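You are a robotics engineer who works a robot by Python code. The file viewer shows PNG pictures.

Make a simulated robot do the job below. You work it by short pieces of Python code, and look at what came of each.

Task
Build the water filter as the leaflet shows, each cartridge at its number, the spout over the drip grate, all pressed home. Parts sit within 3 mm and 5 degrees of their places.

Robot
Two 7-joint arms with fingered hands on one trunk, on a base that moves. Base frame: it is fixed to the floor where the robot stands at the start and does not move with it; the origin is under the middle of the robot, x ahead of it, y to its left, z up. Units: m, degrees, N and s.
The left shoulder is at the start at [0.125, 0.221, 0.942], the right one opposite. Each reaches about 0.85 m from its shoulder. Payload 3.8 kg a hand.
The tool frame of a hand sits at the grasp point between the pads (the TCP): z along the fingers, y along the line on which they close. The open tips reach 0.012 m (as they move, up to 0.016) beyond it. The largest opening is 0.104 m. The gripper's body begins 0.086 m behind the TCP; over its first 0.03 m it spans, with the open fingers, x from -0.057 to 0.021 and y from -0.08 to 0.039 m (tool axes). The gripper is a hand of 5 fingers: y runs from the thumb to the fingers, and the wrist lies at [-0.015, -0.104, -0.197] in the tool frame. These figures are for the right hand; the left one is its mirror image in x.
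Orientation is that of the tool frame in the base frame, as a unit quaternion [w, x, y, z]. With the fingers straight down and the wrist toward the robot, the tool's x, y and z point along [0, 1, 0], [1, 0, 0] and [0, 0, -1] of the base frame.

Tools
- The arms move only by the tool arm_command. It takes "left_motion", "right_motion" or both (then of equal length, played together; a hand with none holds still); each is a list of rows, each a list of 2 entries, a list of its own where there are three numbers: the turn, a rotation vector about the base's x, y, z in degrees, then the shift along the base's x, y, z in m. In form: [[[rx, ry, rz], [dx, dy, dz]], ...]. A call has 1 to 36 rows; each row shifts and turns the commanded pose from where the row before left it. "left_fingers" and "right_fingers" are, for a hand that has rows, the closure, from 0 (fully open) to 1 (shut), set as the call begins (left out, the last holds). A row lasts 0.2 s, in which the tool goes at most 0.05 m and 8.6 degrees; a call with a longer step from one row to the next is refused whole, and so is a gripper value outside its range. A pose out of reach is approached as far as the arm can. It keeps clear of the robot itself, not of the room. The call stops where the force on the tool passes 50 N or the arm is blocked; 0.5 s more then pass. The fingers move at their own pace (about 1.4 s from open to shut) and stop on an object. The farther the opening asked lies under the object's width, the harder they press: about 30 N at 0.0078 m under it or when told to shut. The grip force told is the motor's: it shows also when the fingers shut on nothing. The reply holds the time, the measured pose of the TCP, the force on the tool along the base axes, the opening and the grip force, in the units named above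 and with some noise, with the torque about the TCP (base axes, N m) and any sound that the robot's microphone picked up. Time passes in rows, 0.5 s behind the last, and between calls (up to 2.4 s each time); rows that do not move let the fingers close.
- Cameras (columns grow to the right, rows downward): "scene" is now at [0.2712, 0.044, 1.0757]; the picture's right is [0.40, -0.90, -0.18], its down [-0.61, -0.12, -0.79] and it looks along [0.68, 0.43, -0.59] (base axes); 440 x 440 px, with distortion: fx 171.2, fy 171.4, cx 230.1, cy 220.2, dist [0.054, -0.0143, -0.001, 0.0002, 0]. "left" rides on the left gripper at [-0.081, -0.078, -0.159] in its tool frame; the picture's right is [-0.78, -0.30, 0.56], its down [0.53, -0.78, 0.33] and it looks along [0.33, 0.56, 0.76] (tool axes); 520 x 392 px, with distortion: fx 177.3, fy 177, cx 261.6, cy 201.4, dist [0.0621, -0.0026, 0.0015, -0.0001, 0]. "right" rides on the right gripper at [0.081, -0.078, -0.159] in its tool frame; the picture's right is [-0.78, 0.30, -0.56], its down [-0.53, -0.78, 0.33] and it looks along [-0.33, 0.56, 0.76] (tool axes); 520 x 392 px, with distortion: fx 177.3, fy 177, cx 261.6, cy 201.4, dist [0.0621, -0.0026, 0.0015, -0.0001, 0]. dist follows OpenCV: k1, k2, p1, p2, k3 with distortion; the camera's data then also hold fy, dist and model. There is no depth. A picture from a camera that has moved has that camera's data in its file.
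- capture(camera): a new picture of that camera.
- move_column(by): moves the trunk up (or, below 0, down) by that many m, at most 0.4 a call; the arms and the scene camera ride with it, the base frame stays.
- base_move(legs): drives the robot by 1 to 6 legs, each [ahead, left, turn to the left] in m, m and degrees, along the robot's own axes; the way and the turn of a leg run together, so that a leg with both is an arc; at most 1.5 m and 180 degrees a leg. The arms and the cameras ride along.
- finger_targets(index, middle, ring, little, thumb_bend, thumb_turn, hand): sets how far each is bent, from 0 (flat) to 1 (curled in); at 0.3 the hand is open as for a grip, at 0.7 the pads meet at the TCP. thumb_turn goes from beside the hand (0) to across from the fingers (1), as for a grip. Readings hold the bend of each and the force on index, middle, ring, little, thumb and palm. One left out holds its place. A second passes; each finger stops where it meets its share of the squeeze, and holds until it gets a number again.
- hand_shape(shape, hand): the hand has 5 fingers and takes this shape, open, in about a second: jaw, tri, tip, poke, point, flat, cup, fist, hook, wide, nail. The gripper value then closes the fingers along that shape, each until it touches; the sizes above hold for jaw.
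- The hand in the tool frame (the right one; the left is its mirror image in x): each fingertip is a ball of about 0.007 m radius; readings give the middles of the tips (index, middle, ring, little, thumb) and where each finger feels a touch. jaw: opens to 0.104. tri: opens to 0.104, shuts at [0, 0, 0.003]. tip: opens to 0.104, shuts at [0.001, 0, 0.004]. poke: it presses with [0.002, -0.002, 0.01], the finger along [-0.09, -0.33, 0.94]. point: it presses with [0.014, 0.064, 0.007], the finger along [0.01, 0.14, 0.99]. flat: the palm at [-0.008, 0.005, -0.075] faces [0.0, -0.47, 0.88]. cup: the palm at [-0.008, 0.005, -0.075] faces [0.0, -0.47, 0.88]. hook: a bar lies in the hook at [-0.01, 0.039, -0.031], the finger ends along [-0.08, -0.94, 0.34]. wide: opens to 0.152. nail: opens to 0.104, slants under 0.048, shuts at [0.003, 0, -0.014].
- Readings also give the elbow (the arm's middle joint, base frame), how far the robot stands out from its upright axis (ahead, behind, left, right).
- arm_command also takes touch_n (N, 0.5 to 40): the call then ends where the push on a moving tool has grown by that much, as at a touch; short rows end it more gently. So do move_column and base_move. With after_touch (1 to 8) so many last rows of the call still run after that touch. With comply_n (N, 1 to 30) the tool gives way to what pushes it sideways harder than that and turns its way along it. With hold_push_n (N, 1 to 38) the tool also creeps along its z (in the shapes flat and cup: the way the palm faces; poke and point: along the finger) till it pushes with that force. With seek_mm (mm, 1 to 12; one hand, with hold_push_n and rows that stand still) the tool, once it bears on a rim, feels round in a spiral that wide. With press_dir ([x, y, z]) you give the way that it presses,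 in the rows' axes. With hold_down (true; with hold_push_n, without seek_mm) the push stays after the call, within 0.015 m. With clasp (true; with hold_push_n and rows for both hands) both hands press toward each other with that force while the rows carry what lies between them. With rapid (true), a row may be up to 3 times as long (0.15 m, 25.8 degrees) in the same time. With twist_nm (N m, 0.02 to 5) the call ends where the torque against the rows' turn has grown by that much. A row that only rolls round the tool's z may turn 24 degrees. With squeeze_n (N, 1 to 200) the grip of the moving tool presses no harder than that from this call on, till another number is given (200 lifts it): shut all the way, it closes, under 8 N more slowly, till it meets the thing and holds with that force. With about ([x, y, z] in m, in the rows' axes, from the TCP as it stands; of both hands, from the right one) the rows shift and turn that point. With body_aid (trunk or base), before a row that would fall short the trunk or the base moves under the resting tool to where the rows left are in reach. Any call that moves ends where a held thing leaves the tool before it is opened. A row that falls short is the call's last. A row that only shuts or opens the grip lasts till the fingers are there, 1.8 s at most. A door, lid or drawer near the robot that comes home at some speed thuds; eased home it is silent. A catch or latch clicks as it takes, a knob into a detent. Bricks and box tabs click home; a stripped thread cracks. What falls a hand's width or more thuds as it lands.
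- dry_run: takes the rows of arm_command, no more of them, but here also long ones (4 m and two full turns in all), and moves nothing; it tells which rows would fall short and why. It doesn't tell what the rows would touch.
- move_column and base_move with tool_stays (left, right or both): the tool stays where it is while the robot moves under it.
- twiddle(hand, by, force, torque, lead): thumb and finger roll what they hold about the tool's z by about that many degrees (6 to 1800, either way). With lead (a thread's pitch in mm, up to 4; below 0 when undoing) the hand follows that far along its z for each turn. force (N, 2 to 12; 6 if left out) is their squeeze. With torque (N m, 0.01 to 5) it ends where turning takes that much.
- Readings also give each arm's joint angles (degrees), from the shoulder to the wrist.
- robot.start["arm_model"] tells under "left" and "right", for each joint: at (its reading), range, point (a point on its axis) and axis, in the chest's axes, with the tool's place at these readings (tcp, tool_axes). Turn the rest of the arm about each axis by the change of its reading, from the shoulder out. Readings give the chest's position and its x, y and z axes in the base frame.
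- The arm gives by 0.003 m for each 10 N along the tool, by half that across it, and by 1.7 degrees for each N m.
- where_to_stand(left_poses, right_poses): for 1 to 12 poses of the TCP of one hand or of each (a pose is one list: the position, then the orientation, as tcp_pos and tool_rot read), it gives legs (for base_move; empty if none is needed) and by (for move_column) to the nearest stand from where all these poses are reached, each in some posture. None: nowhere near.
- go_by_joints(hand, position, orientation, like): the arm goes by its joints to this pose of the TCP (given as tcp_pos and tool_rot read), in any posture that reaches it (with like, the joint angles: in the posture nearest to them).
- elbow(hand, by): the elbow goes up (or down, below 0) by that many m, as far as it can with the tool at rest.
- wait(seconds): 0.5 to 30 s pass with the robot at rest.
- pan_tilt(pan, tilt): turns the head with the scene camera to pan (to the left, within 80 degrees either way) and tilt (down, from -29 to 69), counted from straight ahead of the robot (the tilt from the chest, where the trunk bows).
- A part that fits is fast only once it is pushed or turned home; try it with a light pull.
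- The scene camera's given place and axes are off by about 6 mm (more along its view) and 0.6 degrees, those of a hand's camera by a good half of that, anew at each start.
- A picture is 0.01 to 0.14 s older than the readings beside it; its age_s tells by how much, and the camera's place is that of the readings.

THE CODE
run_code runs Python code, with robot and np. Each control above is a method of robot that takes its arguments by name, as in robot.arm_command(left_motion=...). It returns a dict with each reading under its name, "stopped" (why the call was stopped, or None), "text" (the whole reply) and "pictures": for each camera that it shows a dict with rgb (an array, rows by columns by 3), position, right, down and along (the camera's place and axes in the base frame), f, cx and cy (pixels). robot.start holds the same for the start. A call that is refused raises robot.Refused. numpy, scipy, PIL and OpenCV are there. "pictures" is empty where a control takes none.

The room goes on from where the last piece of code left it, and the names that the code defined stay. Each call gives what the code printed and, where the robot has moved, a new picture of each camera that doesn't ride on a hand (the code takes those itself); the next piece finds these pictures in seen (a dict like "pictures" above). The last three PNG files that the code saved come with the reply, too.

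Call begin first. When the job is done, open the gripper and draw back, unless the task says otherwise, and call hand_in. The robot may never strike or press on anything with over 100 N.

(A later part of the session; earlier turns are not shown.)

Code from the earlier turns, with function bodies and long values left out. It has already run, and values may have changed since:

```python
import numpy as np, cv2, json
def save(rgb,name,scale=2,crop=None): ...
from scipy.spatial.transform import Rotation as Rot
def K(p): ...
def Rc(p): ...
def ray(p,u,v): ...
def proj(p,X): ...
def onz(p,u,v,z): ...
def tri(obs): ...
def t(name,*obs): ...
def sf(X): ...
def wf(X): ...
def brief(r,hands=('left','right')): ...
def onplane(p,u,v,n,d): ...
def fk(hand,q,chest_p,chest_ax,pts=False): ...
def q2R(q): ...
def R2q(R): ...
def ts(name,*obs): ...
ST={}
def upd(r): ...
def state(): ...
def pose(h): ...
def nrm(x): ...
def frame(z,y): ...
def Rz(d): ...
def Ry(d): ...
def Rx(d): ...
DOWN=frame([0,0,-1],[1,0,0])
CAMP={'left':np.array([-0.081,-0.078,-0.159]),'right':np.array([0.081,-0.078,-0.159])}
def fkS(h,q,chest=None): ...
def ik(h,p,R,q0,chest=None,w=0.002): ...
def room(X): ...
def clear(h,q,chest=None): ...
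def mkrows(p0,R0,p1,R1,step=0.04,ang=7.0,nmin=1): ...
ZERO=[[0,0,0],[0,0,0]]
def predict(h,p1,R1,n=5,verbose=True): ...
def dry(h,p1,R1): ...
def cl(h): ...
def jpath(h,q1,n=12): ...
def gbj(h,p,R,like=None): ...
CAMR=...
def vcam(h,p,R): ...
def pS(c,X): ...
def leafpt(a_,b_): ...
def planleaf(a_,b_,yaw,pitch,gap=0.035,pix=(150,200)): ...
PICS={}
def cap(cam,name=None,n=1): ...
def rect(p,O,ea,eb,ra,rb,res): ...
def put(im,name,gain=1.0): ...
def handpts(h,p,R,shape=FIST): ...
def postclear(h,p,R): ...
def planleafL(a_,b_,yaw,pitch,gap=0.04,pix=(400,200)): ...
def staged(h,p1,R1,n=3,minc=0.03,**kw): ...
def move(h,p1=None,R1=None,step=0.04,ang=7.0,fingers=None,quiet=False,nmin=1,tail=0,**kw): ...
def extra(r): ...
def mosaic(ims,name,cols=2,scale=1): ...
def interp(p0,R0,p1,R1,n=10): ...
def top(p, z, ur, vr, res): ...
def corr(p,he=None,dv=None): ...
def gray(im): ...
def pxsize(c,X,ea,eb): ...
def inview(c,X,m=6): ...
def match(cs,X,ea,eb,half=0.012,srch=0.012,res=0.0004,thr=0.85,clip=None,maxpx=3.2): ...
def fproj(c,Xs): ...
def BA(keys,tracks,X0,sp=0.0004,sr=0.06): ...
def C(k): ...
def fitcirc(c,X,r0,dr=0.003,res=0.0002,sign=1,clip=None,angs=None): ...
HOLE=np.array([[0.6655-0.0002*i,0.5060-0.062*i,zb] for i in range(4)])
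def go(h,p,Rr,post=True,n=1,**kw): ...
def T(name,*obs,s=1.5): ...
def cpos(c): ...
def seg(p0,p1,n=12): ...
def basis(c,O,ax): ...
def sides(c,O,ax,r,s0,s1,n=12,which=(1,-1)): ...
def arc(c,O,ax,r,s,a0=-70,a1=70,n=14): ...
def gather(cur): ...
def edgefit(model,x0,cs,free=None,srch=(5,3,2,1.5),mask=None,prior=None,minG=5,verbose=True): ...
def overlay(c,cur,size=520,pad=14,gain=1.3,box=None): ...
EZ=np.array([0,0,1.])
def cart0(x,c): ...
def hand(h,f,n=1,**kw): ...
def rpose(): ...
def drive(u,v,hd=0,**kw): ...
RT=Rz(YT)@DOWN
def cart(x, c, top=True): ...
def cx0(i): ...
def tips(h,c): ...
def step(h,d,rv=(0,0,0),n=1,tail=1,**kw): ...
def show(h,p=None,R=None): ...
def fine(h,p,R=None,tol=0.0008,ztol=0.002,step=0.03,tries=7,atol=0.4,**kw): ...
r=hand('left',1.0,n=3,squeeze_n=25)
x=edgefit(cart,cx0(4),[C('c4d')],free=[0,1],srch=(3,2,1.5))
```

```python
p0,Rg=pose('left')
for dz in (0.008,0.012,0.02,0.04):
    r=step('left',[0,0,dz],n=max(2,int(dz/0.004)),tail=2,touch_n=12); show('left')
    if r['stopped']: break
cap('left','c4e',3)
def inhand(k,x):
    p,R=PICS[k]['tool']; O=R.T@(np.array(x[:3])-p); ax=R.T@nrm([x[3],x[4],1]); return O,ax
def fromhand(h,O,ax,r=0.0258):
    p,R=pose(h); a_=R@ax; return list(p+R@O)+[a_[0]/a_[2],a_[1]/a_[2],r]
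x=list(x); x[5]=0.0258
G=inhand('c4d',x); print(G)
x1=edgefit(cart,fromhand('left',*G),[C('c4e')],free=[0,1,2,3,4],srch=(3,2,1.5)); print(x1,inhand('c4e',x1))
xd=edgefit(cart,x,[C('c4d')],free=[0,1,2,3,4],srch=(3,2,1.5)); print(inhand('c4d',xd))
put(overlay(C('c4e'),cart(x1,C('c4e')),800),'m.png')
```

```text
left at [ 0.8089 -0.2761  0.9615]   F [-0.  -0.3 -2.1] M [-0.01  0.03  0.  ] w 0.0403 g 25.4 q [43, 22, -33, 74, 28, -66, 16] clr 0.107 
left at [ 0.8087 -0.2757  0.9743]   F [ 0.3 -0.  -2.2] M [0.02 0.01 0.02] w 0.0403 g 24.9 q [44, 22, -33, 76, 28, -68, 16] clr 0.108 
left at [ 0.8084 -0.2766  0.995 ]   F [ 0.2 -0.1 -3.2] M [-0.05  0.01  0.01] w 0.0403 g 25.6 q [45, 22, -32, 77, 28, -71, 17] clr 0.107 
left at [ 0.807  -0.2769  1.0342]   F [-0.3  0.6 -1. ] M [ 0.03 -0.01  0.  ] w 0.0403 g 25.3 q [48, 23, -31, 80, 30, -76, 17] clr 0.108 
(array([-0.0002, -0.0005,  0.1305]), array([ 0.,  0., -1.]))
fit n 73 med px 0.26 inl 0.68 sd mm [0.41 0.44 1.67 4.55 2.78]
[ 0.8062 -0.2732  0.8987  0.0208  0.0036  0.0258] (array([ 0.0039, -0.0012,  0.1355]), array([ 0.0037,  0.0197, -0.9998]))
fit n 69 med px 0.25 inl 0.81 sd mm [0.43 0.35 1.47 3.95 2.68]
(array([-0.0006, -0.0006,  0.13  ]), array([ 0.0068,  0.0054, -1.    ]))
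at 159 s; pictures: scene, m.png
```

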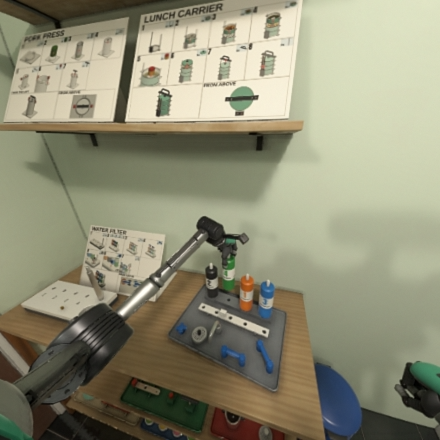

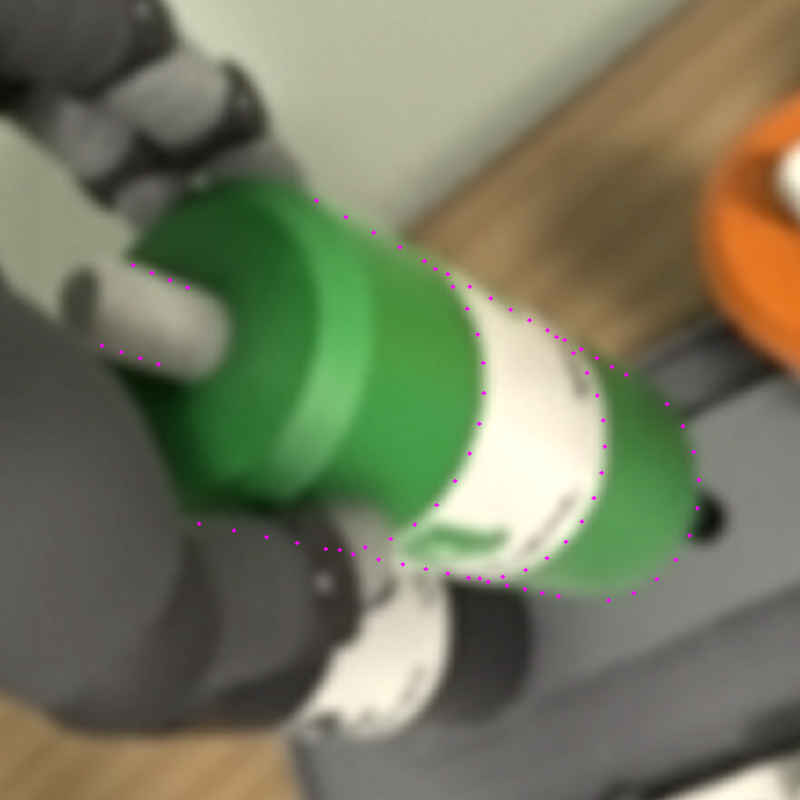

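```python
move('left',[0.805,-0.276,1.065],RT,step=0.02,tail=1); move('left',[0.62,-0.24,1.065],DOWN,step=0.025,tail=1)
OBST={'table':([0.49,-0.62,0],[1,0.62,0.80]),'fbase':([0.568,0.21,0],[0.71,0.545,0.865]),'carts':([0.635,0.235,0],[0.695,0.535,1.07]),'wall':([-1,0.635,0],[2,1,2])}
def boxd(X,b): return np.linalg.norm(np.maximum(np.maximum(np.array(b[0])-X,X-np.array(b[1])),0),axis=-1)
SPH=[([0.081,-0.078,-0.159],0.035),([-0.015,-0.104,-0.197],0.055),([-0.015,-0.07,-0.15],0.045),([0.0,-0.02,-0.10],0.04),([-0.03,-0.02,-0.10],0.04),([0,0,-0.05],0.042),([-0.03,0.005,-0.055],0.038),([0.04,-0.1,-0.19],0.025)]
def spheres(h,p,R):
    s=np.array([1 if h=='right' else -1,1,1]); return np.array([p+R@(np.array(c_)*s) for c_,_ in SPH]),np.array([r_ for _,r_ in SPH])
def hclear(h,p,R,obst=None):
    P,rad=spheres(h,p,R); return min((boxd(P,b_)-rad).min() for b_ in (obst or OBST).values())
def search_obs(T,sh,azr=(-10,45),elmax=24,N=40000,reach=0.57,obst=None,mc=0.025,seed=0,extra_ok=None):
    rng=np.random.default_rng(seed); best=[]
    for _ in range(N):
        az=np.radians(rng.uniform(*azr)); el=np.radians(rng.uniform(5,elmax)); d=rng.uniform(0.15,0.42)
        cp=T-d*np.array([np.cos(el)*np.cos(az),np.cos(el)*np.sin(az),-np.sin(el)])
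        R=Rz(rng.uniform(-30,90))@Ry(-rng.uniform(-10,80))@DOWN@Rz(rng.uniform(-70,70)); p=cp-R@CAMP['right']
        xc=(R@CAMR['right']).T@(T-cp)
        if xc[2]<0.05: continue
        px=261.6+177*xc[0]/xc[2]; py=201+177*xc[1]/xc[2]
        if not(70<px<450 and 60<py<330 and (px<205 or py<125)): continue
        wr=p+R@np.array([-0.015,-0.104,-0.197])
        if np.linalg.norm(wr-sh)>reach: continue
        if nrm(wr-sh)@(R@np.array([0,0.6,0.8]))<0.2: continue
        if hclear('right',p,R,obst)<mc: continue
        if extra_ok and not extra_ok(p,R): continue
        best.append((d*np.sqrt(xc[2]/d),p,R,cp,px,py,np.degrees(az),np.degrees(el)))
    best.sort(key=lambda b_:b_[0]); return best
for T_ in (HOLE[3],HOLE[0]):
    B=search_obs(T_+[0,0,0.02],np.array([0.19,-0.2,1.22]),N=30000)
    for b_ in B[:4]: print(round(b_[0],3),'tcp',b_[1].round(3),'z',b_[2][:,2].round(2),'y',b_[2][:,1].round(2),'cam',b_[3].round(3),np.round(b_[4:]))
```

```text
left at [ 0.8044 -0.2773  1.0642] err [-0.6 -1.3 -0.8] 0.1 F [-0.6 -0.6 -2.5] w 0.0403 g 25.0 q [50, 23, -30, 82, 31, -80, 16] 
left at [ 0.6198 -0.2395  1.0654] err [-0.2  0.5  0.4] 0.3 F [ 0.2 -0.2 -1.6] w 0.0402 g 24.5 q [21, 43, -18, 129, 31, -94, 38] 
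0.152 tcp [0.71  0.15  0.895] z [ 0.76 -0.06 -0.64] y [0.61 0.38 0.69] cam [0.524 0.205 0.917] [88. 86. 39. 16.]
0.155 tcp [0.687 0.14  0.888] z [ 0.58 -0.21 -0.78] y [0.8  0.34 0.5 ] cam [0.519 0.222 0.944] [104.  65.  34.  24.]
0.155 tcp [0.645 0.139 0.89 ] z [ 0.71 -0.32 -0.63] y [0.69 0.16 0.7 ] cam [0.488 0.252 0.908] [92. 72. 21. 13.]
0.156 tcp [0.651 0.133 0.869] z [ 0.74 -0.21 -0.64] y [0.66 0.09 0.74] cam [0.489 0.238 0.896] [84. 72. 25.  9.]
0.244 tcp [0.573 0.459 1.058] z [ 0.71  0.67 -0.23] y [-0.45  0.68  0.57] cam [0.451 0.324 0.987] [ 74. 304.  40.  23.]
0.248 tcp [0.588 0.272 0.936] z [ 0.8  -0.21 -0.57] y [0.6  0.37 0.71] cam [0.409 0.349 0.937] [93. 78. 31. 13.]
0.252 tcp [0.604 0.347 0.979] z [ 0.97  0.09 -0.24] y [0.14 0.6  0.79] cam [0.421 0.352 0.91 ] [105. 170.  32.   9.]
0.258 tcp [0.583 0.416 1.055] z [ 0.96  0.13 -0.24] y [0.05 0.79 0.61] cam [0.405 0.383 0.983] [ 75. 217.  25.  22.]
at 162 s; pictures: scene
```

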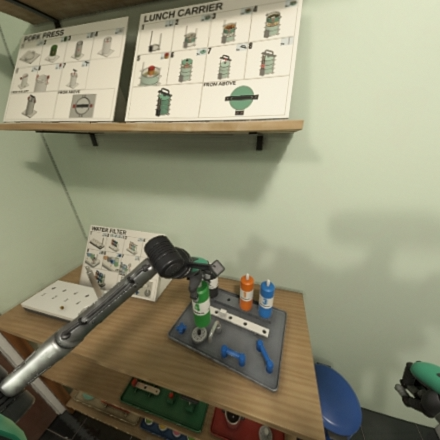

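```python
move('left',[0.60,-0.20,1.06],DOWN,step=0.025,tail=1); print(ST['stands out'])
drive(0.15,-0.05); state(); brief(ST); print(cl('left'))
```

```text
left at [ 0.6004 -0.1988  1.0613] err [0.4 1.2 1.3] 0.6 F [-0.1 -0.3 -1.9] w 0.0401 g 25.3 q [10, 50, -8, 133, 37, -88, 36] 
[0.483, 0.367, 0.521, 0.532]
robot (array([ 0.1492, -0.0642]), -0.1999999999999993) stop None out [0.482, 0.352, 0.52, 0.534]
t 167.1 stopped: None base [0.1624, 0.0043, 24.6] trunk [-0.375, 0.082] out [0.483, 0.352, 0.521, 0.532]
  left S [0.5671 0.19   1.0602] F [-0.8 -0.2 -2.3] w 0.0393 g 25.7 elb [0.217 0.38  1.121] q [9.6, 49.7, -7.9, 132.7, 36.7, -88.3, 36.3]
  right S [ 0.514  -0.3522  0.963 ] F [-0.5  0.1  0.2] w 0.0963 g 0.2 elb [ 0.113 -0.518  1.133] q [-25.7, 51.5, 10.2, 132.9, 39.6, -63.3, 18.7]
{'wall': 0.18, 'handle': 0.133, 'back': 0.347, 'wshelf': 0.205, 'table': 0.326}
at 167 s; pictures: scene
```

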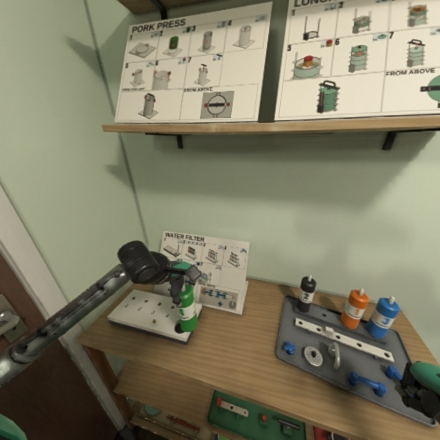

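```python
POST=np.array([0.6647,0.2465,1.045])
move('left',[0.59,0.33,1.05],DOWN,step=0.025,tail=1)
drive(0.15,0.0,tool_stays='left')
r=upd(robot.move_column(by=-0.06,tool_stays='both')); brief(r)
fine('left',[HOLE[3,0],HOLE[3,1],1.025],DOWN,step=0.02,touch_n=5)
ROBS=Rz(5)@Ry(-48)@DOWN; POBS=np.array([0.635,0.125,0.895]); print(hclear('right',POBS,ROBS),POBS+ROBS@CAMP['right'])
predict('right',[0.56,0.02,0.95],ROBS); 
```

```text
left at [0.5901 0.3296 1.0529] err [ 0.1 -0.4  2.9] 0.4 F [-0.1  0.2 -2.8] w 0.0393 g 25.2 q [-4, 55, 14, 117, 51, -76, 15] 
robot (array([0.1523, 0.0037]), 0.5) stop None out [0.507, 0.352, 0.537, 0.531]
t 172.5 stopped: None base [0.1367, 0.0671, 25.3] trunk [-0.315, 0.142] out [0.507, 0.352, 0.546, 0.543]
  left S [0.591  0.3296 1.0522] F [ 0.2 -0.3 -3.5] w 0.0394 g 24.7 elb [0.226 0.469 1.09 ] q [11.6, 56.8, 5.6, 126.6, 50.9, -87.7, 27.1]
  right S [ 0.5121 -0.2859  0.9638] F [ 0.2 -0.1  0.6] w 0.0963 g 0.1 elb [ 0.124 -0.458  1.086] q [-24.4, 54.0, 20.0, 139.7, 47.4, -71.5, 20.3]
left at [0.6653 0.3197 1.0251] err [ 0.4 -0.3  0.1] rot [0.1 0.3 0.1] F [-0.5  0.3 -1.7] M [0.01 0.02 0.01] w 0.0394 g 24.5 q [29, 50, -12, 111, 44, -85, 24] clr 0.06 
0.066686513844815 [0.4582 0.1908 0.9434]
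pred right [-17.   5. -42. 121. -74. -38.  62.] err 0.0182 {'wall': 0.514, 'handle': 0.454, 'back': 0.4, 'wshelf': 0.331, 'table': 0.165}
at 177 s; pictures: scene
```

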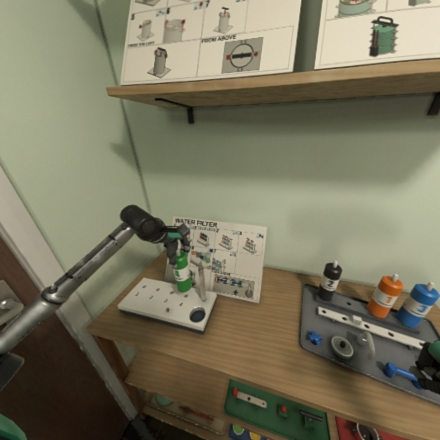

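```python
staged('right',[0.58,-0.06,0.95],Rz(10)@Ry(-15)@DOWN,2)
staged('right',[0.62,0.10,0.91],ROBS,2)
fine('right',[0.645,0.14,0.875],ROBS,tol=0.003,tries=1,touch_n=5); print(hclear('right',*pose('right')))
state(); cap('right','p4R',3); cap('left','p4L',3)
x0=fromhand('left',*G); x1=edgefit(cart,x0,[C('p4R'),C('p4L')],free=[0,1,2,3,4],srch=(5,3,2,1.5)); print(np.array(x0),x1,inhand('p4L',x1))
def ring(O,r,n=16,ax=EZ):
    a_=nrm(np.cross(ax,[0,1,0])); b_=np.cross(ax,a_); A=np.linspace(0,2*np.pi,n,endpoint=False)[:,None]; return [(np.array(O)+r*(a_*np.cos(A)+b_*np.sin(A)),-a_*np.sin(A)+b_*np.cos(A))]
mosaic([overlay(C(k),cart(x1,C(k))+sum([ring(h_,0.007) for h_ in HOLE],[]),780) for k in ('p4R','p4L')],'m.png')
```

```text
right at [ 0.5813 -0.0605  0.9519] err [ 1.3 -0.5  1.9] 0.3 F [-1.3 -0.3  0.9] w 0.0963 g 0.1 q [13, 28, -38, 132, -2, -78, 39] 
{'wall': 0.6, 'handle': 0.543, 'back': 0.361, 'wshelf': 0.324, 'table': 0.209}
right at [0.6197 0.1011 0.9111] err [-0.3  1.1  1.1] 0.4 F [-0.9 -0.5 -0.5] w 0.0963 g 0.1 q [13, 5, -60, 97, -69, -57, 79] 
{'wall': 0.435, 'handle': 0.377, 'back': 0.37, 'wshelf': 0.411, 'table': 0.124}
right at [0.6455 0.1396 0.8739] err [ 0.5 -0.4 -1.1] rot [0.2 0.4 0. ] F [-0.5  0.   0.1] M [ 0.   -0.01 -0.02] w 0.0963 g 0.0 q [19, -2, -63, 80, -71, -57, 88] clr 0.088 
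0.0431503916001346
fit n 102 med px 0.3 inl 0.68 sd mm [0.26 0.21 0.1  2.72 2.43]
[0.6621 0.3203 0.8942 0.0044 0.0005 0.0258] [ 0.6626  0.3176  0.8946 -0.0062  0.0243  0.0258] (array([-0.0029, -0.0001,  0.1301]), array([ 0.0239, -0.0106, -0.9997]))
at 186 s; pictures: scene, m.png
```

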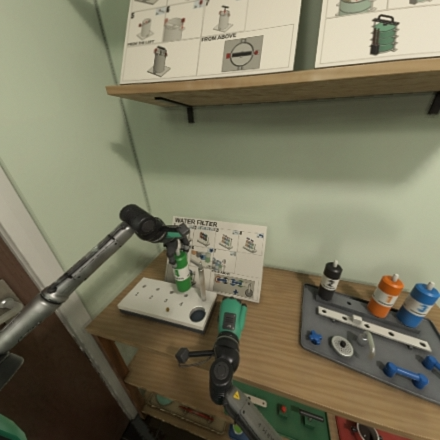

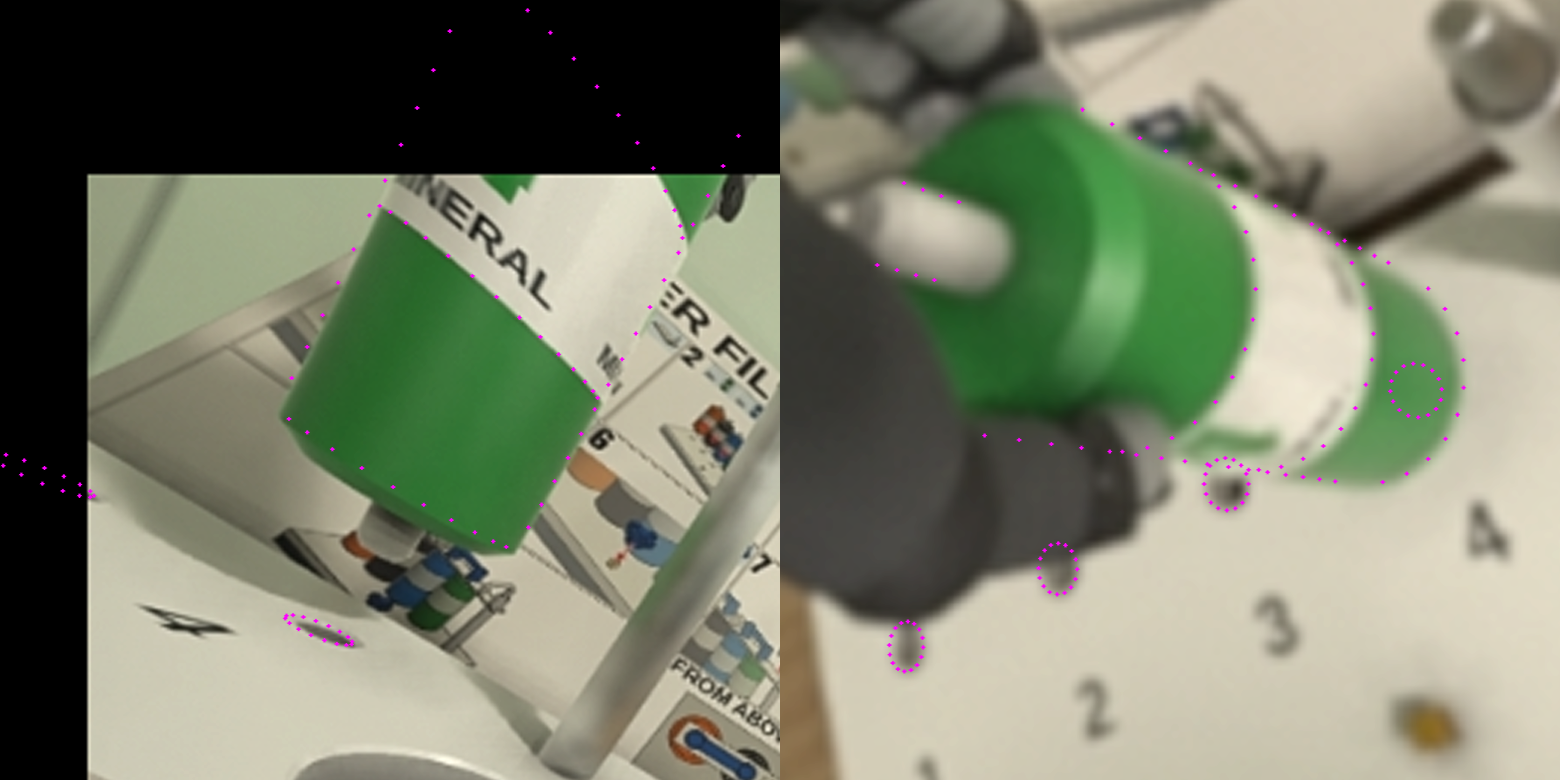

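```python
def aim(cp,R): return np.array(cp)-R@CAMP['right']
for yaw,pit in ((20,48),(20,55),(15,55)):
    Rr=Rz(yaw)@Ry(-pit)@DOWN; p=aim([0.475,0.17,0.91],Rr); c=vcam('right',p,Rr)
    print(yaw,pit,p.round(3),round(hclear('right',p,Rr),3),fproj(c,np.vstack([HOLE,HOLE[3]+[0,0,0.2]])).round(0).tolist())
```

```text
20 48 [0.663 0.152 0.862] 0.035 [[-44.0, 34.0], [17.0, 76.0], [73.0, 116.0], [124.0, 153.0], [231.0, -28.0]]
20 55 [0.667 0.154 0.883] 0.042 [[-77.0, 60.0], [-11.0, 101.0], [49.0, 139.0], [105.0, 175.0], [215.0, 14.0]]
15 55 [0.665 0.137 0.883] 0.054 [[-180.0, 12.0], [-80.0, 71.0], [5.0, 120.0], [76.0, 162.0], [196.0, -13.0]]
at 186 s; pictures: none, as the robot has not moved
```

```python
ROBS=Rz(20)@Ry(-55)@DOWN; POBS=aim([0.47,0.165,0.91],ROBS)
fine('right',POBS,ROBS,tries=1,touch_n=5,step=0.02)
state(); cap('right','p4R',3); cap('left','p4L',3)
def cartx(x,c):
    O=np.array(x[:3]); ax=nrm([x[3],x[4],1]); r=x[5]; rl=x[6]
    cur=sides(c,O,ax,r,0.010,0.052,8)+sides(c,O,ax,r,0.112,0.14,6)+sides(c,O,ax,rl,0.062,0.102,6)+arc(c,O,ax,rl,x[7])+arc(c,O,ax,rl,x[8])+sides(c,O,ax,0.006,0.155,0.167,4)
    if cpos(c)[2]>O[2]+0.1: cur+=arc(c,O,ax,r,0.005,-60,60,10)
    else: cur+=arc(c,O,ax,x[9],0.0,-50,50,10)+sides(c,O,ax,0.006,-0.012,-0.005,5)+arc(c,O,ax,0.004,x[10],-50,50,3)
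    return cur
xx=edgefit(cartx,list(x1[:5])+[0.025,0.0255,0.0572,0.1074,0.021,-0.018],[C('p4R'),C('p4L')],srch=(4,3,2,1.5)); print(xx)
def postm(x,c):
    O=np.array([x[0],x[1],0]); return sides(c,O,EZ,x[2],0.86,0.99,16)+sides(c,O,EZ,x[3],1.005,1.015,5)
xp=edgefit(postm,[POST[0],POST[1],0.01,0.006],[C('p4R'),C('bR0'),C('bR2')],srch=(5,3,2,1.5)); print(xp)
mosaic([overlay(C(k),cartx(xx,C(k))+sum([ring(h_,0.007) for h_ in HOLE[2:]],[])+postm(xp,C(k)),780) for k in ('p4R','p4L')],'m.png')
```

```text
right at [0.6632 0.1492 0.883 ] err [1.1 0.4 0.3] rot [-0.1 -0.3 -0.3] F [ 0.3 -0.9 -0.8] M [ 0.   -0.01  0.  ] w 0.0963 g 0.2 q [25, 6, -66, 79, -78, -43, 102] clr 0.064 
Traceback (most recent call last):
  File "code43", line 11, in <module>
    xx=edgefit(cartx,list(x1[:5])+[0.025,0.0255,0.0572,0.1074,0.021,-0.018],[C('p4R'),C('p4L')],srch=(4,3,2,1.5)); print(xx)
  File "code29", line 34, in edgefit
    s=least_squares(f,x[free],loss='cauchy',x_scale=1e-3); x[free]=s.x
  File "code29", line 31, in f
    P,_=gather(model(xx,c)); R_.append((((fproj(c,P)-e)*N).sum(1))[ok]/0.3)
                                          ~~~~~~~~~~^~
ValueError: operands could not be broadcast together with shapes (86,2) (99,2)
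at 188 s; pictures: scene
```

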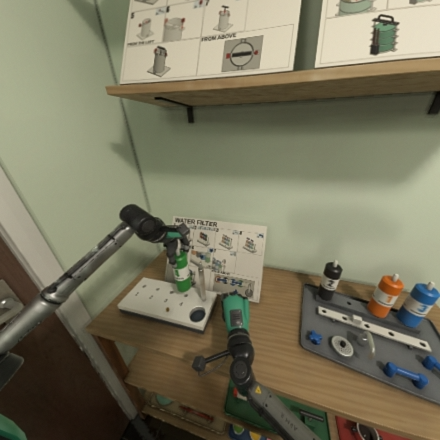

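```python
def cartx(x,c):
    O=np.array(x[:3]); ax=nrm([x[3],x[4],1]); r=x[5]; rl=x[6]
    cur=sides(c,O,ax,r,0.010,0.052,8)+sides(c,O,ax,r,0.112,0.14,6)+sides(c,O,ax,rl,0.062,0.102,6)+arc(c,O,ax,rl,x[7])+arc(c,O,ax,rl,x[8])+sides(c,O,ax,0.006,0.155,0.167,4)
    if cpos(c)[2]>1.0: cur+=arc(c,O,ax,r,0.005,-60,60,10)
    else: cur+=arc(c,O,ax,x[9],0.0,-50,50,10)+sides(c,O,ax,0.006,-0.012,-0.005,5)+arc(c,O,ax,0.004,x[10],-50,50,3)
    return cur
xx=edgefit(cartx,list(x1[:5])+[0.025,0.0255,0.0572,0.1074,0.021,-0.018],[C('p4R'),C('p4L')],srch=(4,3,2,1.5),prior=[0.005]*3+[0.04]*2+[0.002]*6); print(xx)
def postm(x,c):
    O=np.array([x[0],x[1],0]); return sides(c,O,EZ,x[2],0.86,0.98,16)+sides(c,O,EZ,x[3],1.005,1.015,5)
xp=edgefit(postm,[POST[0],POST[1],0.01,0.006],[C('p4R'),C('bR0'),C('bR2')],srch=(5,3,2,1.5),prior=[0.005]*4); print(xp)
mosaic([overlay(C(k),cartx(xx,C(k))+sum([ring(h_,0.007) for h_ in HOLE[2:]],[])+postm(xp,C(k)),780) for k in ('p4R','p4L')],'m.png')
```

```text
fit n 167 med px 0.26 inl 0.69 sd mm [0.29 0.24 0.2  2.91 2.8  0.08 0.15 0.23 0.23 1.93 0.36]
[ 0.6628  0.3177  0.8917 -0.0082  0.0226  0.0255  0.0255  0.0595  0.1096  0.0216 -0.0158]
fit n 116 med px 0.3 inl 0.75 sd mm [0.15 0.08 0.1  0.08]
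[0.6661 0.2465 0.009  0.0059]
at 188 s; pictures: m.png
```

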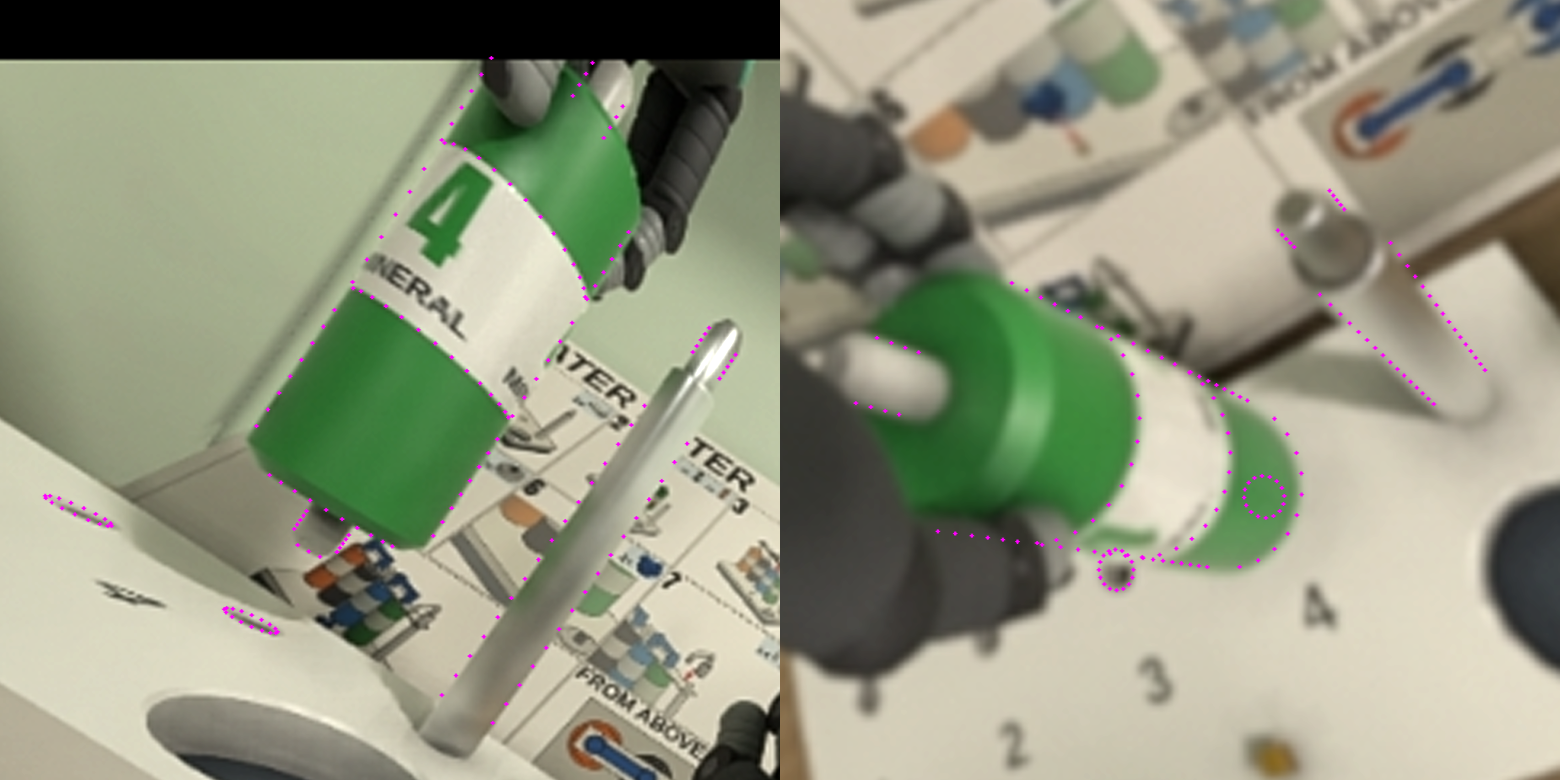

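```python
CD=[0.0255,0.0255,0.0595,0.1096,0.0216,-0.016]
def align(a_,b_):
    a_=nrm(a_);b_=nrm(b_); v=np.cross(a_,b_); s=np.linalg.norm(v); return np.eye(3) if s<1e-9 else Rot.from_rotvec(v/s*np.arctan2(s,a_@b_)).as_matrix()
def cartpose(G,O,Rn=DOWN):
    R=align(Rn@G[1],EZ)@Rn; return np.array(O)-R@G[0],R
def lookcart(tag,G,hi,size=780):
    state(); cap('right',tag+'R',3); cap('left',tag+'L',3); x0=fromhand('left',*G)[:5]+CD
    x=edgefit(cartx,x0,[C(tag+'R'),C(tag+'L')],free=[0,1,2,3,4],srch=(4,3,2,1.5),prior=[0.005]*3+[0.04]*2+[0.002]*6)
    ax=nrm([x[3],x[4],1]); tip=x[:3]-ax*0.016; print('tip-hole mm',((tip-HOLE[hi])*1000).round(1),'tilt deg',np.degrees(x[3:5]).round(2),'shift in hand mm',((x[:3]-x0[:3])*1000).round(1))
    c=C(tag+'R'); uv=fproj(c,HOLE[hi][None])[0]
    mosaic([overlay(c,cartx(x,c)+ring(HOLE[hi],0.007,10),size,box=(uv[0]+8,uv[1]-15,45)),overlay(C(tag+'L'),cartx(x,C(tag+'L'))+sum([ring(h_,0.007,10) for h_ in HOLE],[]),size)],'m.png')
    return inhand(tag+'L',x),x
G=inhand('p4L',xx); print(G)
p,Rr=cartpose(G,HOLE[3]+[0,0,0.021]); fine('left',p,Rr,step=0.01,touch_n=4,tol=0.0006,atol=0.3)
G,x=lookcart('h4',G,3)
```

```text
(array([-0.0027,  0.0001,  0.133 ]), array([ 0.0222, -0.0126, -0.9997]))
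left at [0.6666 0.32   0.9993] err [ 0.2  0.3 -0.5] rot [-0.   0.1  0.3] F [-0.4 -0.1 -2.6] M [-0.03  0.03  0.  ] w 0.039 g 24.7 q [28, 49, -14, 110, 41, -82, 24] clr 0.062 
fit n 167 med px 0.47 inl 0.58 sd mm [0.28 0.25 0.1  2.95 2.86]
tip-hole mm [ 0.5 -0.5  5.1] tilt deg [-0.25  0.31] shift in hand mm [ 0.5 -0.6  0.4]
at 192 s; pictures: scene, m.png
```

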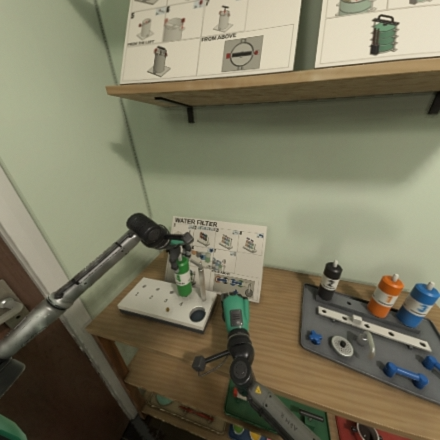

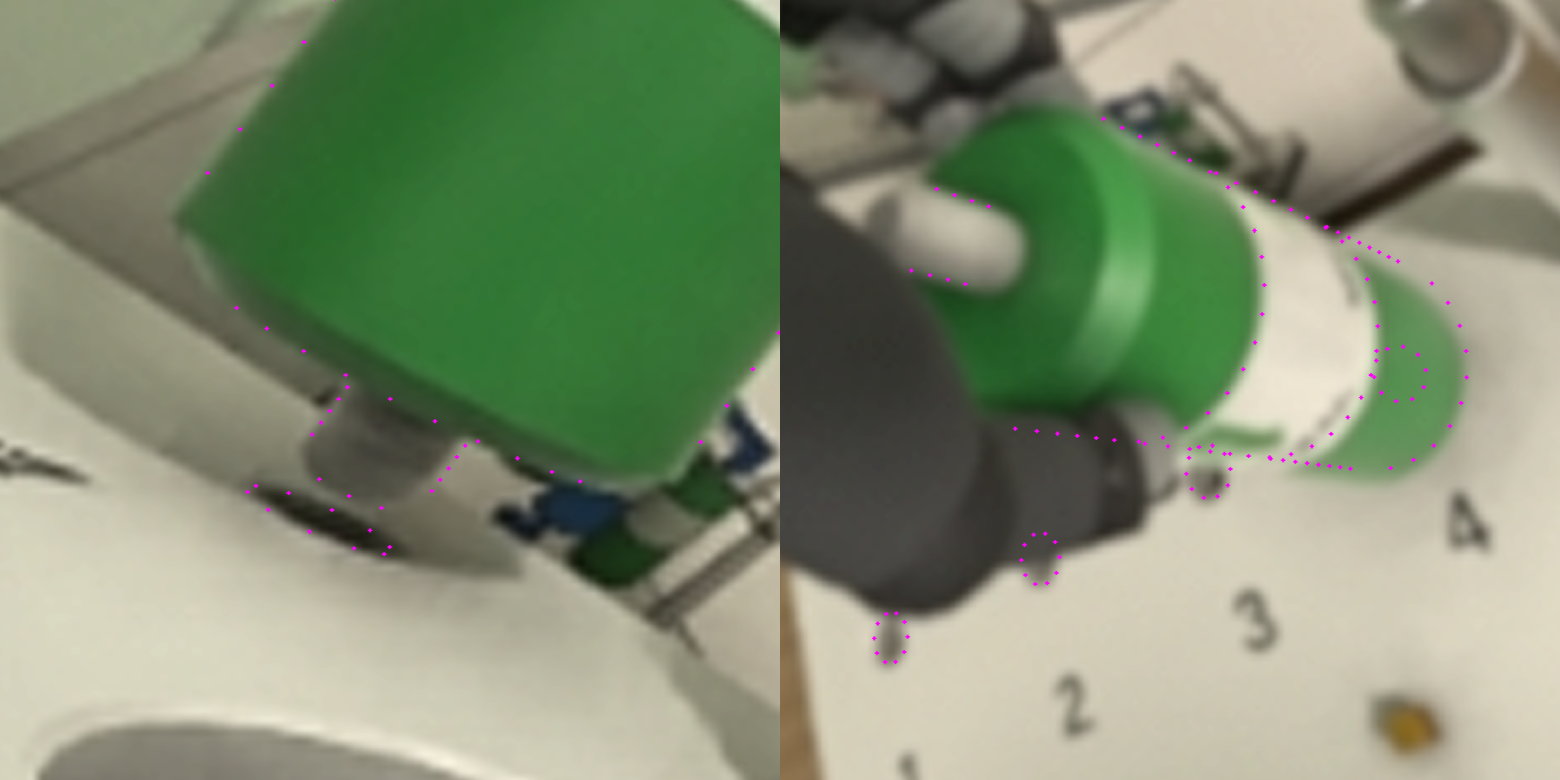

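```python
zs=pose('left')[0][2]
for i in range(6):
    r=step('left',[0,0,-0.004],n=2,tail=2,touch_n=6); print(round((zs-pose('left')[0][2])*1000,1),end=' '); show('left')
    if r['stopped'] or sf(r['left_contact_force'])[2]>3: break
G2,x=lookcart('i4',G,3)
```

```text
4.8 left at [0.6663 0.32   0.9946]   F [-0.  -0.1 -2.9] M [-0.02 -0.    0.  ] w 0.039 g 25.1 q [27, 49, -14, 110, 41, -82, 23] clr 0.061 
7.5 left at [0.6676 0.3199 0.9919]   F [ 0.2 -1.1 -2.8] M [ 0.01  0.   -0.01] w 0.039 g 24.7 q [27, 49, -14, 110, 41, -81, 24] clr 0.061 
11.1 left at [0.6661 0.3197 0.9883]   F [0.9 0.3 2.2] M [-0.01 -0.09  0.  ] w 0.0394 g 25.0 q [26, 49, -14, 110, 41, -81, 24] clr 0.06 
13.1 left at [0.6656 0.3188 0.9863]   F [1.2 0.4 2.1] M [ 0.   -0.11  0.  ] w 0.0394 g 24.8 q [26, 49, -14, 110, 40, -80, 24] clr 0.06 
16.3 left at [0.6662 0.3182 0.9831]   F [ 1.8 -0.1  5.7] M [ 0.03 -0.11  0.02] w 0.0394 g 25.4 q [25, 49, -14, 110, 40, -80, 24] clr 0.06 
fit n 165 med px 0.46 inl 0.62 sd mm [0.29 0.26 0.11 3.1  3.  ]
tip-hole mm [  2.4  -0.8 -10.4] tilt deg [-0.86 -0.43] shift in hand mm [1.  0.6 0.8]
at 198 s; pictures: scene, m.png
```

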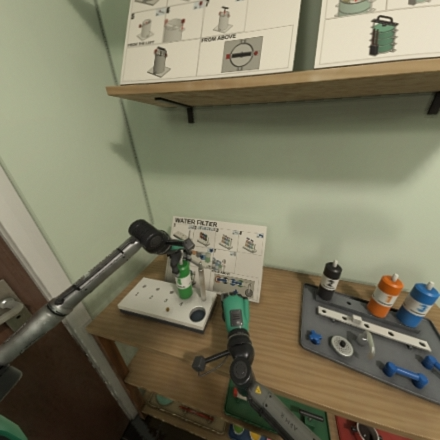

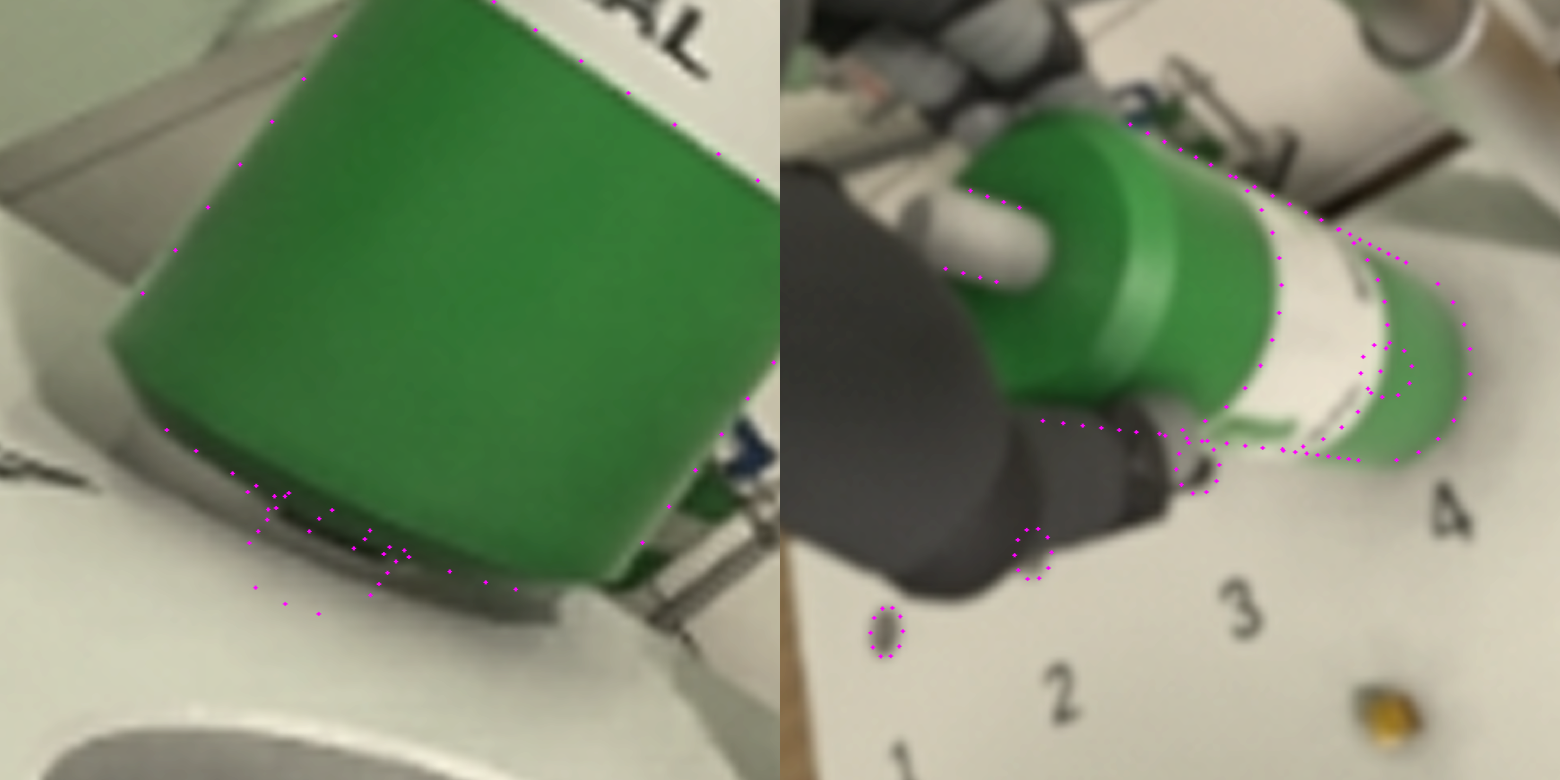

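```python
for i in range(8):
    r=step('left',[0,0,-0.0025],n=2,tail=2,touch_n=15); print(round((zs-pose('left')[0][2])*1000,1),end=' '); show('left')
    if r['stopped'] or sf(r['left_contact_force'])[2]>20: break
G2,x=lookcart('j4',G,3); print([l for l in ST['text'].split('\n') if 'touch' in l])
```

```text
16.6 left at [0.6667 0.318  0.9828]   F [ 0.  -0.9  9.6] M [ 0.03 -0.06 -0.01] w 0.0394 g 24.8 q [25, 49, -14, 110, 40, -80, 24] clr 0.063 
16.9 left at [0.6667 0.3178 0.9825]   F [-0.1  0.3 11. ] M [ 0.   -0.04  0.01] w 0.0393 g 25.1 q [25, 49, -14, 109, 40, -80, 24] clr 0.063 
17.5 left at [0.6674 0.3177 0.9819]   F [ 0.3 -0.1 13.9] M [-0.03 -0.01  0.  ] w 0.0393 g 25.5 q [25, 49, -14, 109, 40, -80, 24] clr 0.064 
  >> heard: snap
21.2 left at [0.6674 0.3186 0.9782]   F [-0.2  0.3 13.1] M [-0.03  0.05 -0.01] w 0.0393 g 25.1 q [25, 49, -14, 109, 40, -79, 24] clr 0.064 
21.4 left at [0.666  0.3184 0.978 ]   F [ 0.3  1.8 16.1] M [-0.01 -0.    0.02] w 0.0396 g 25.1 q [25, 49, -14, 109, 39, -79, 24] clr 0.062 
21.8 left at [0.6663 0.3188 0.9776]   F [ 0.7  1.7 19.1] M [0.   0.08 0.01] w 0.0397 g 25.1 q [25, 49, -14, 109, 39, -79, 24] clr 0.063 
23.1 left at [0.6662 0.3201 0.9763]   F [ 0.   1.  22.9] M [-0.01  0.06  0.  ] w 0.04 g 24.9 q [25, 49, -14, 109, 39, -78, 24] clr 0.063 
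fit n 157 med px 0.24 inl 0.73 sd mm [0.23 0.21 0.08 2.46 2.28]
tip-hole mm [  0.7   0.4 -16. ] tilt deg [-0.05  0.02] shift in hand mm [-1.2  0.2  2. ]
['left_touch: [[-0.0067, 0.0238, 0.0046], [0.008, 0.0252, 0.0027], -, -, [0.0013, -0.0256, 0.0027]]']
at 205 s; pictures: scene, m.png
```

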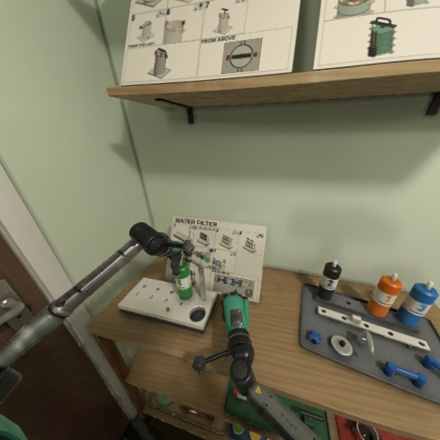

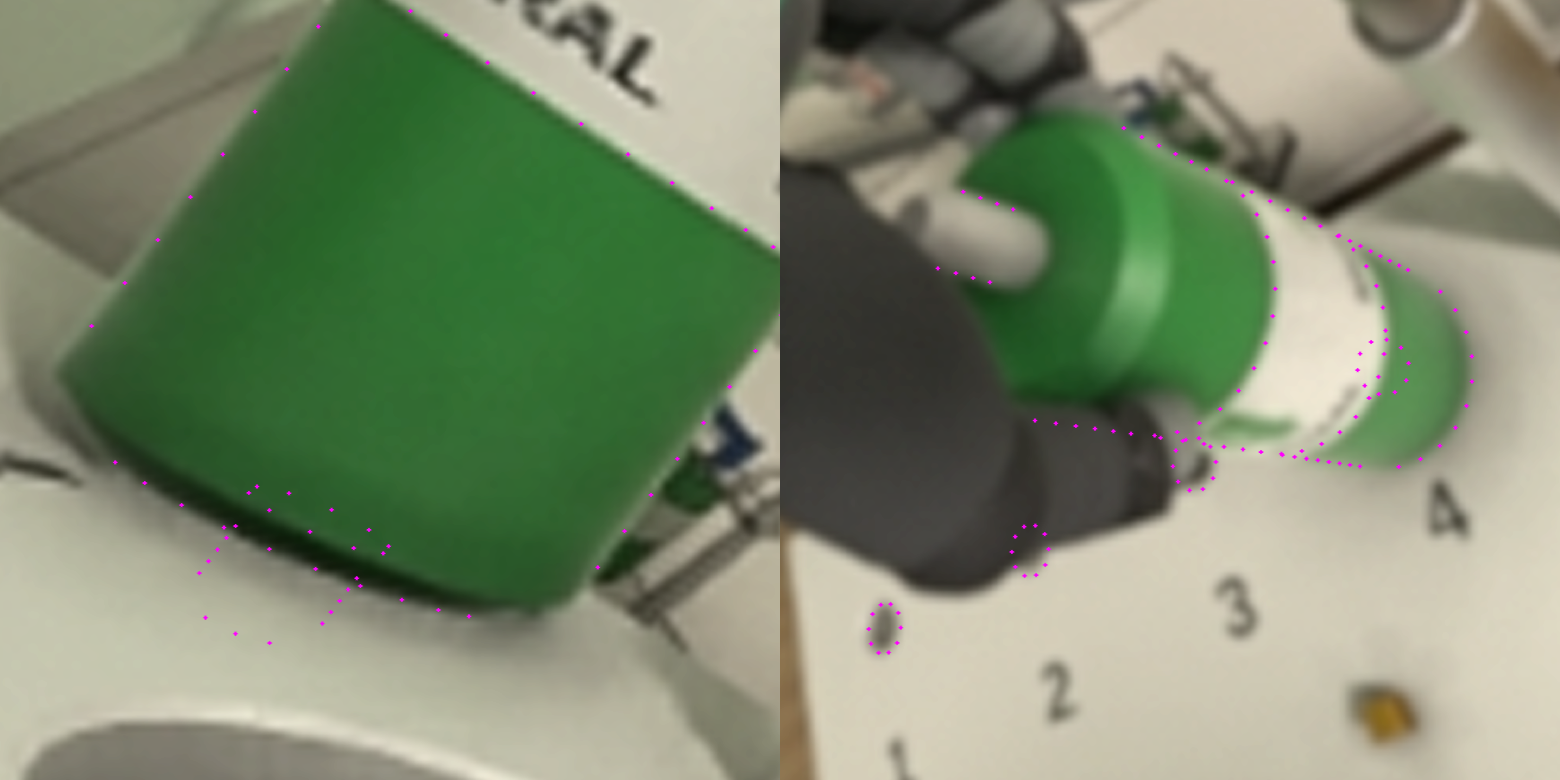

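```python
def unload(h,f0=0,tol=2.5):
    for i in range(6):
        F=sf(ST[h+'_contact_force'])[2]-f0
        if F<tol: break
        step(h,[0,0,min(0.008,max(0.0015,F*0.00035))],n=2,tail=2)
    show(h)
unload('left')
hand('left',0.25)
p,Rr=pose('left'); move('left',p+[0,0,0.075],DOWN,step=0.015,touch_n=5,tail=1)
cap('right','k4R',3); cap('left','k4L',3)
x=edgefit(cartx,list(HOLE[3])+[0,0]+CD,[C('k4R'),C('k4L')],free=[0,1,2,3,4],srch=(3,2,1.5),prior=[0.005]*3+[0.04]*2+[0.002]*6); print(x[:5])
mosaic([PICS['k4R']['rgb'],PICS['k4L']['rgb']],'m.png',2,1.5)
```

```text
left at [0.6669 0.3201 0.9779]   F [ 1.1 -0.2  1.6] M [-0.03 -0.16  0.  ] w 0.0398 g 25.1 q [25, 49, -14, 109, 40, -79, 24] clr 0.061 
left closure 0.25 w 0.0797 g 0.0 ff [0.0, 0.0, 0.1, 0.0, 0.0, 0.0] F [ 0.5  0.4 -0.5] stop None
   tips [[-9.2, 46.2, 4.0], [9.3, 46.3, 4.4], [24.9, -5.7, -56.4], [36.8, -7.3, -63.0], [0.9, -47.2, 2.8]] bend [0.4, 0.4, 0.96, 0.97, 0.39, 0.99]
left at [0.665  0.3208 1.0532] err [-2.5  2.6  1.3] 0.6 F [-0.3 -0.3 -0.1] w 0.0791 g 0.0 q [33, 50, -12, 111, 45, -89, 23] 
fit n 162 med px 0.24 inl 0.69 sd mm [0.25 0.2  0.07 2.94 2.46]
[ 0.6662  0.3204  0.846  -0.009  -0.0026]
at 214 s; pictures: scene, m.png
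```

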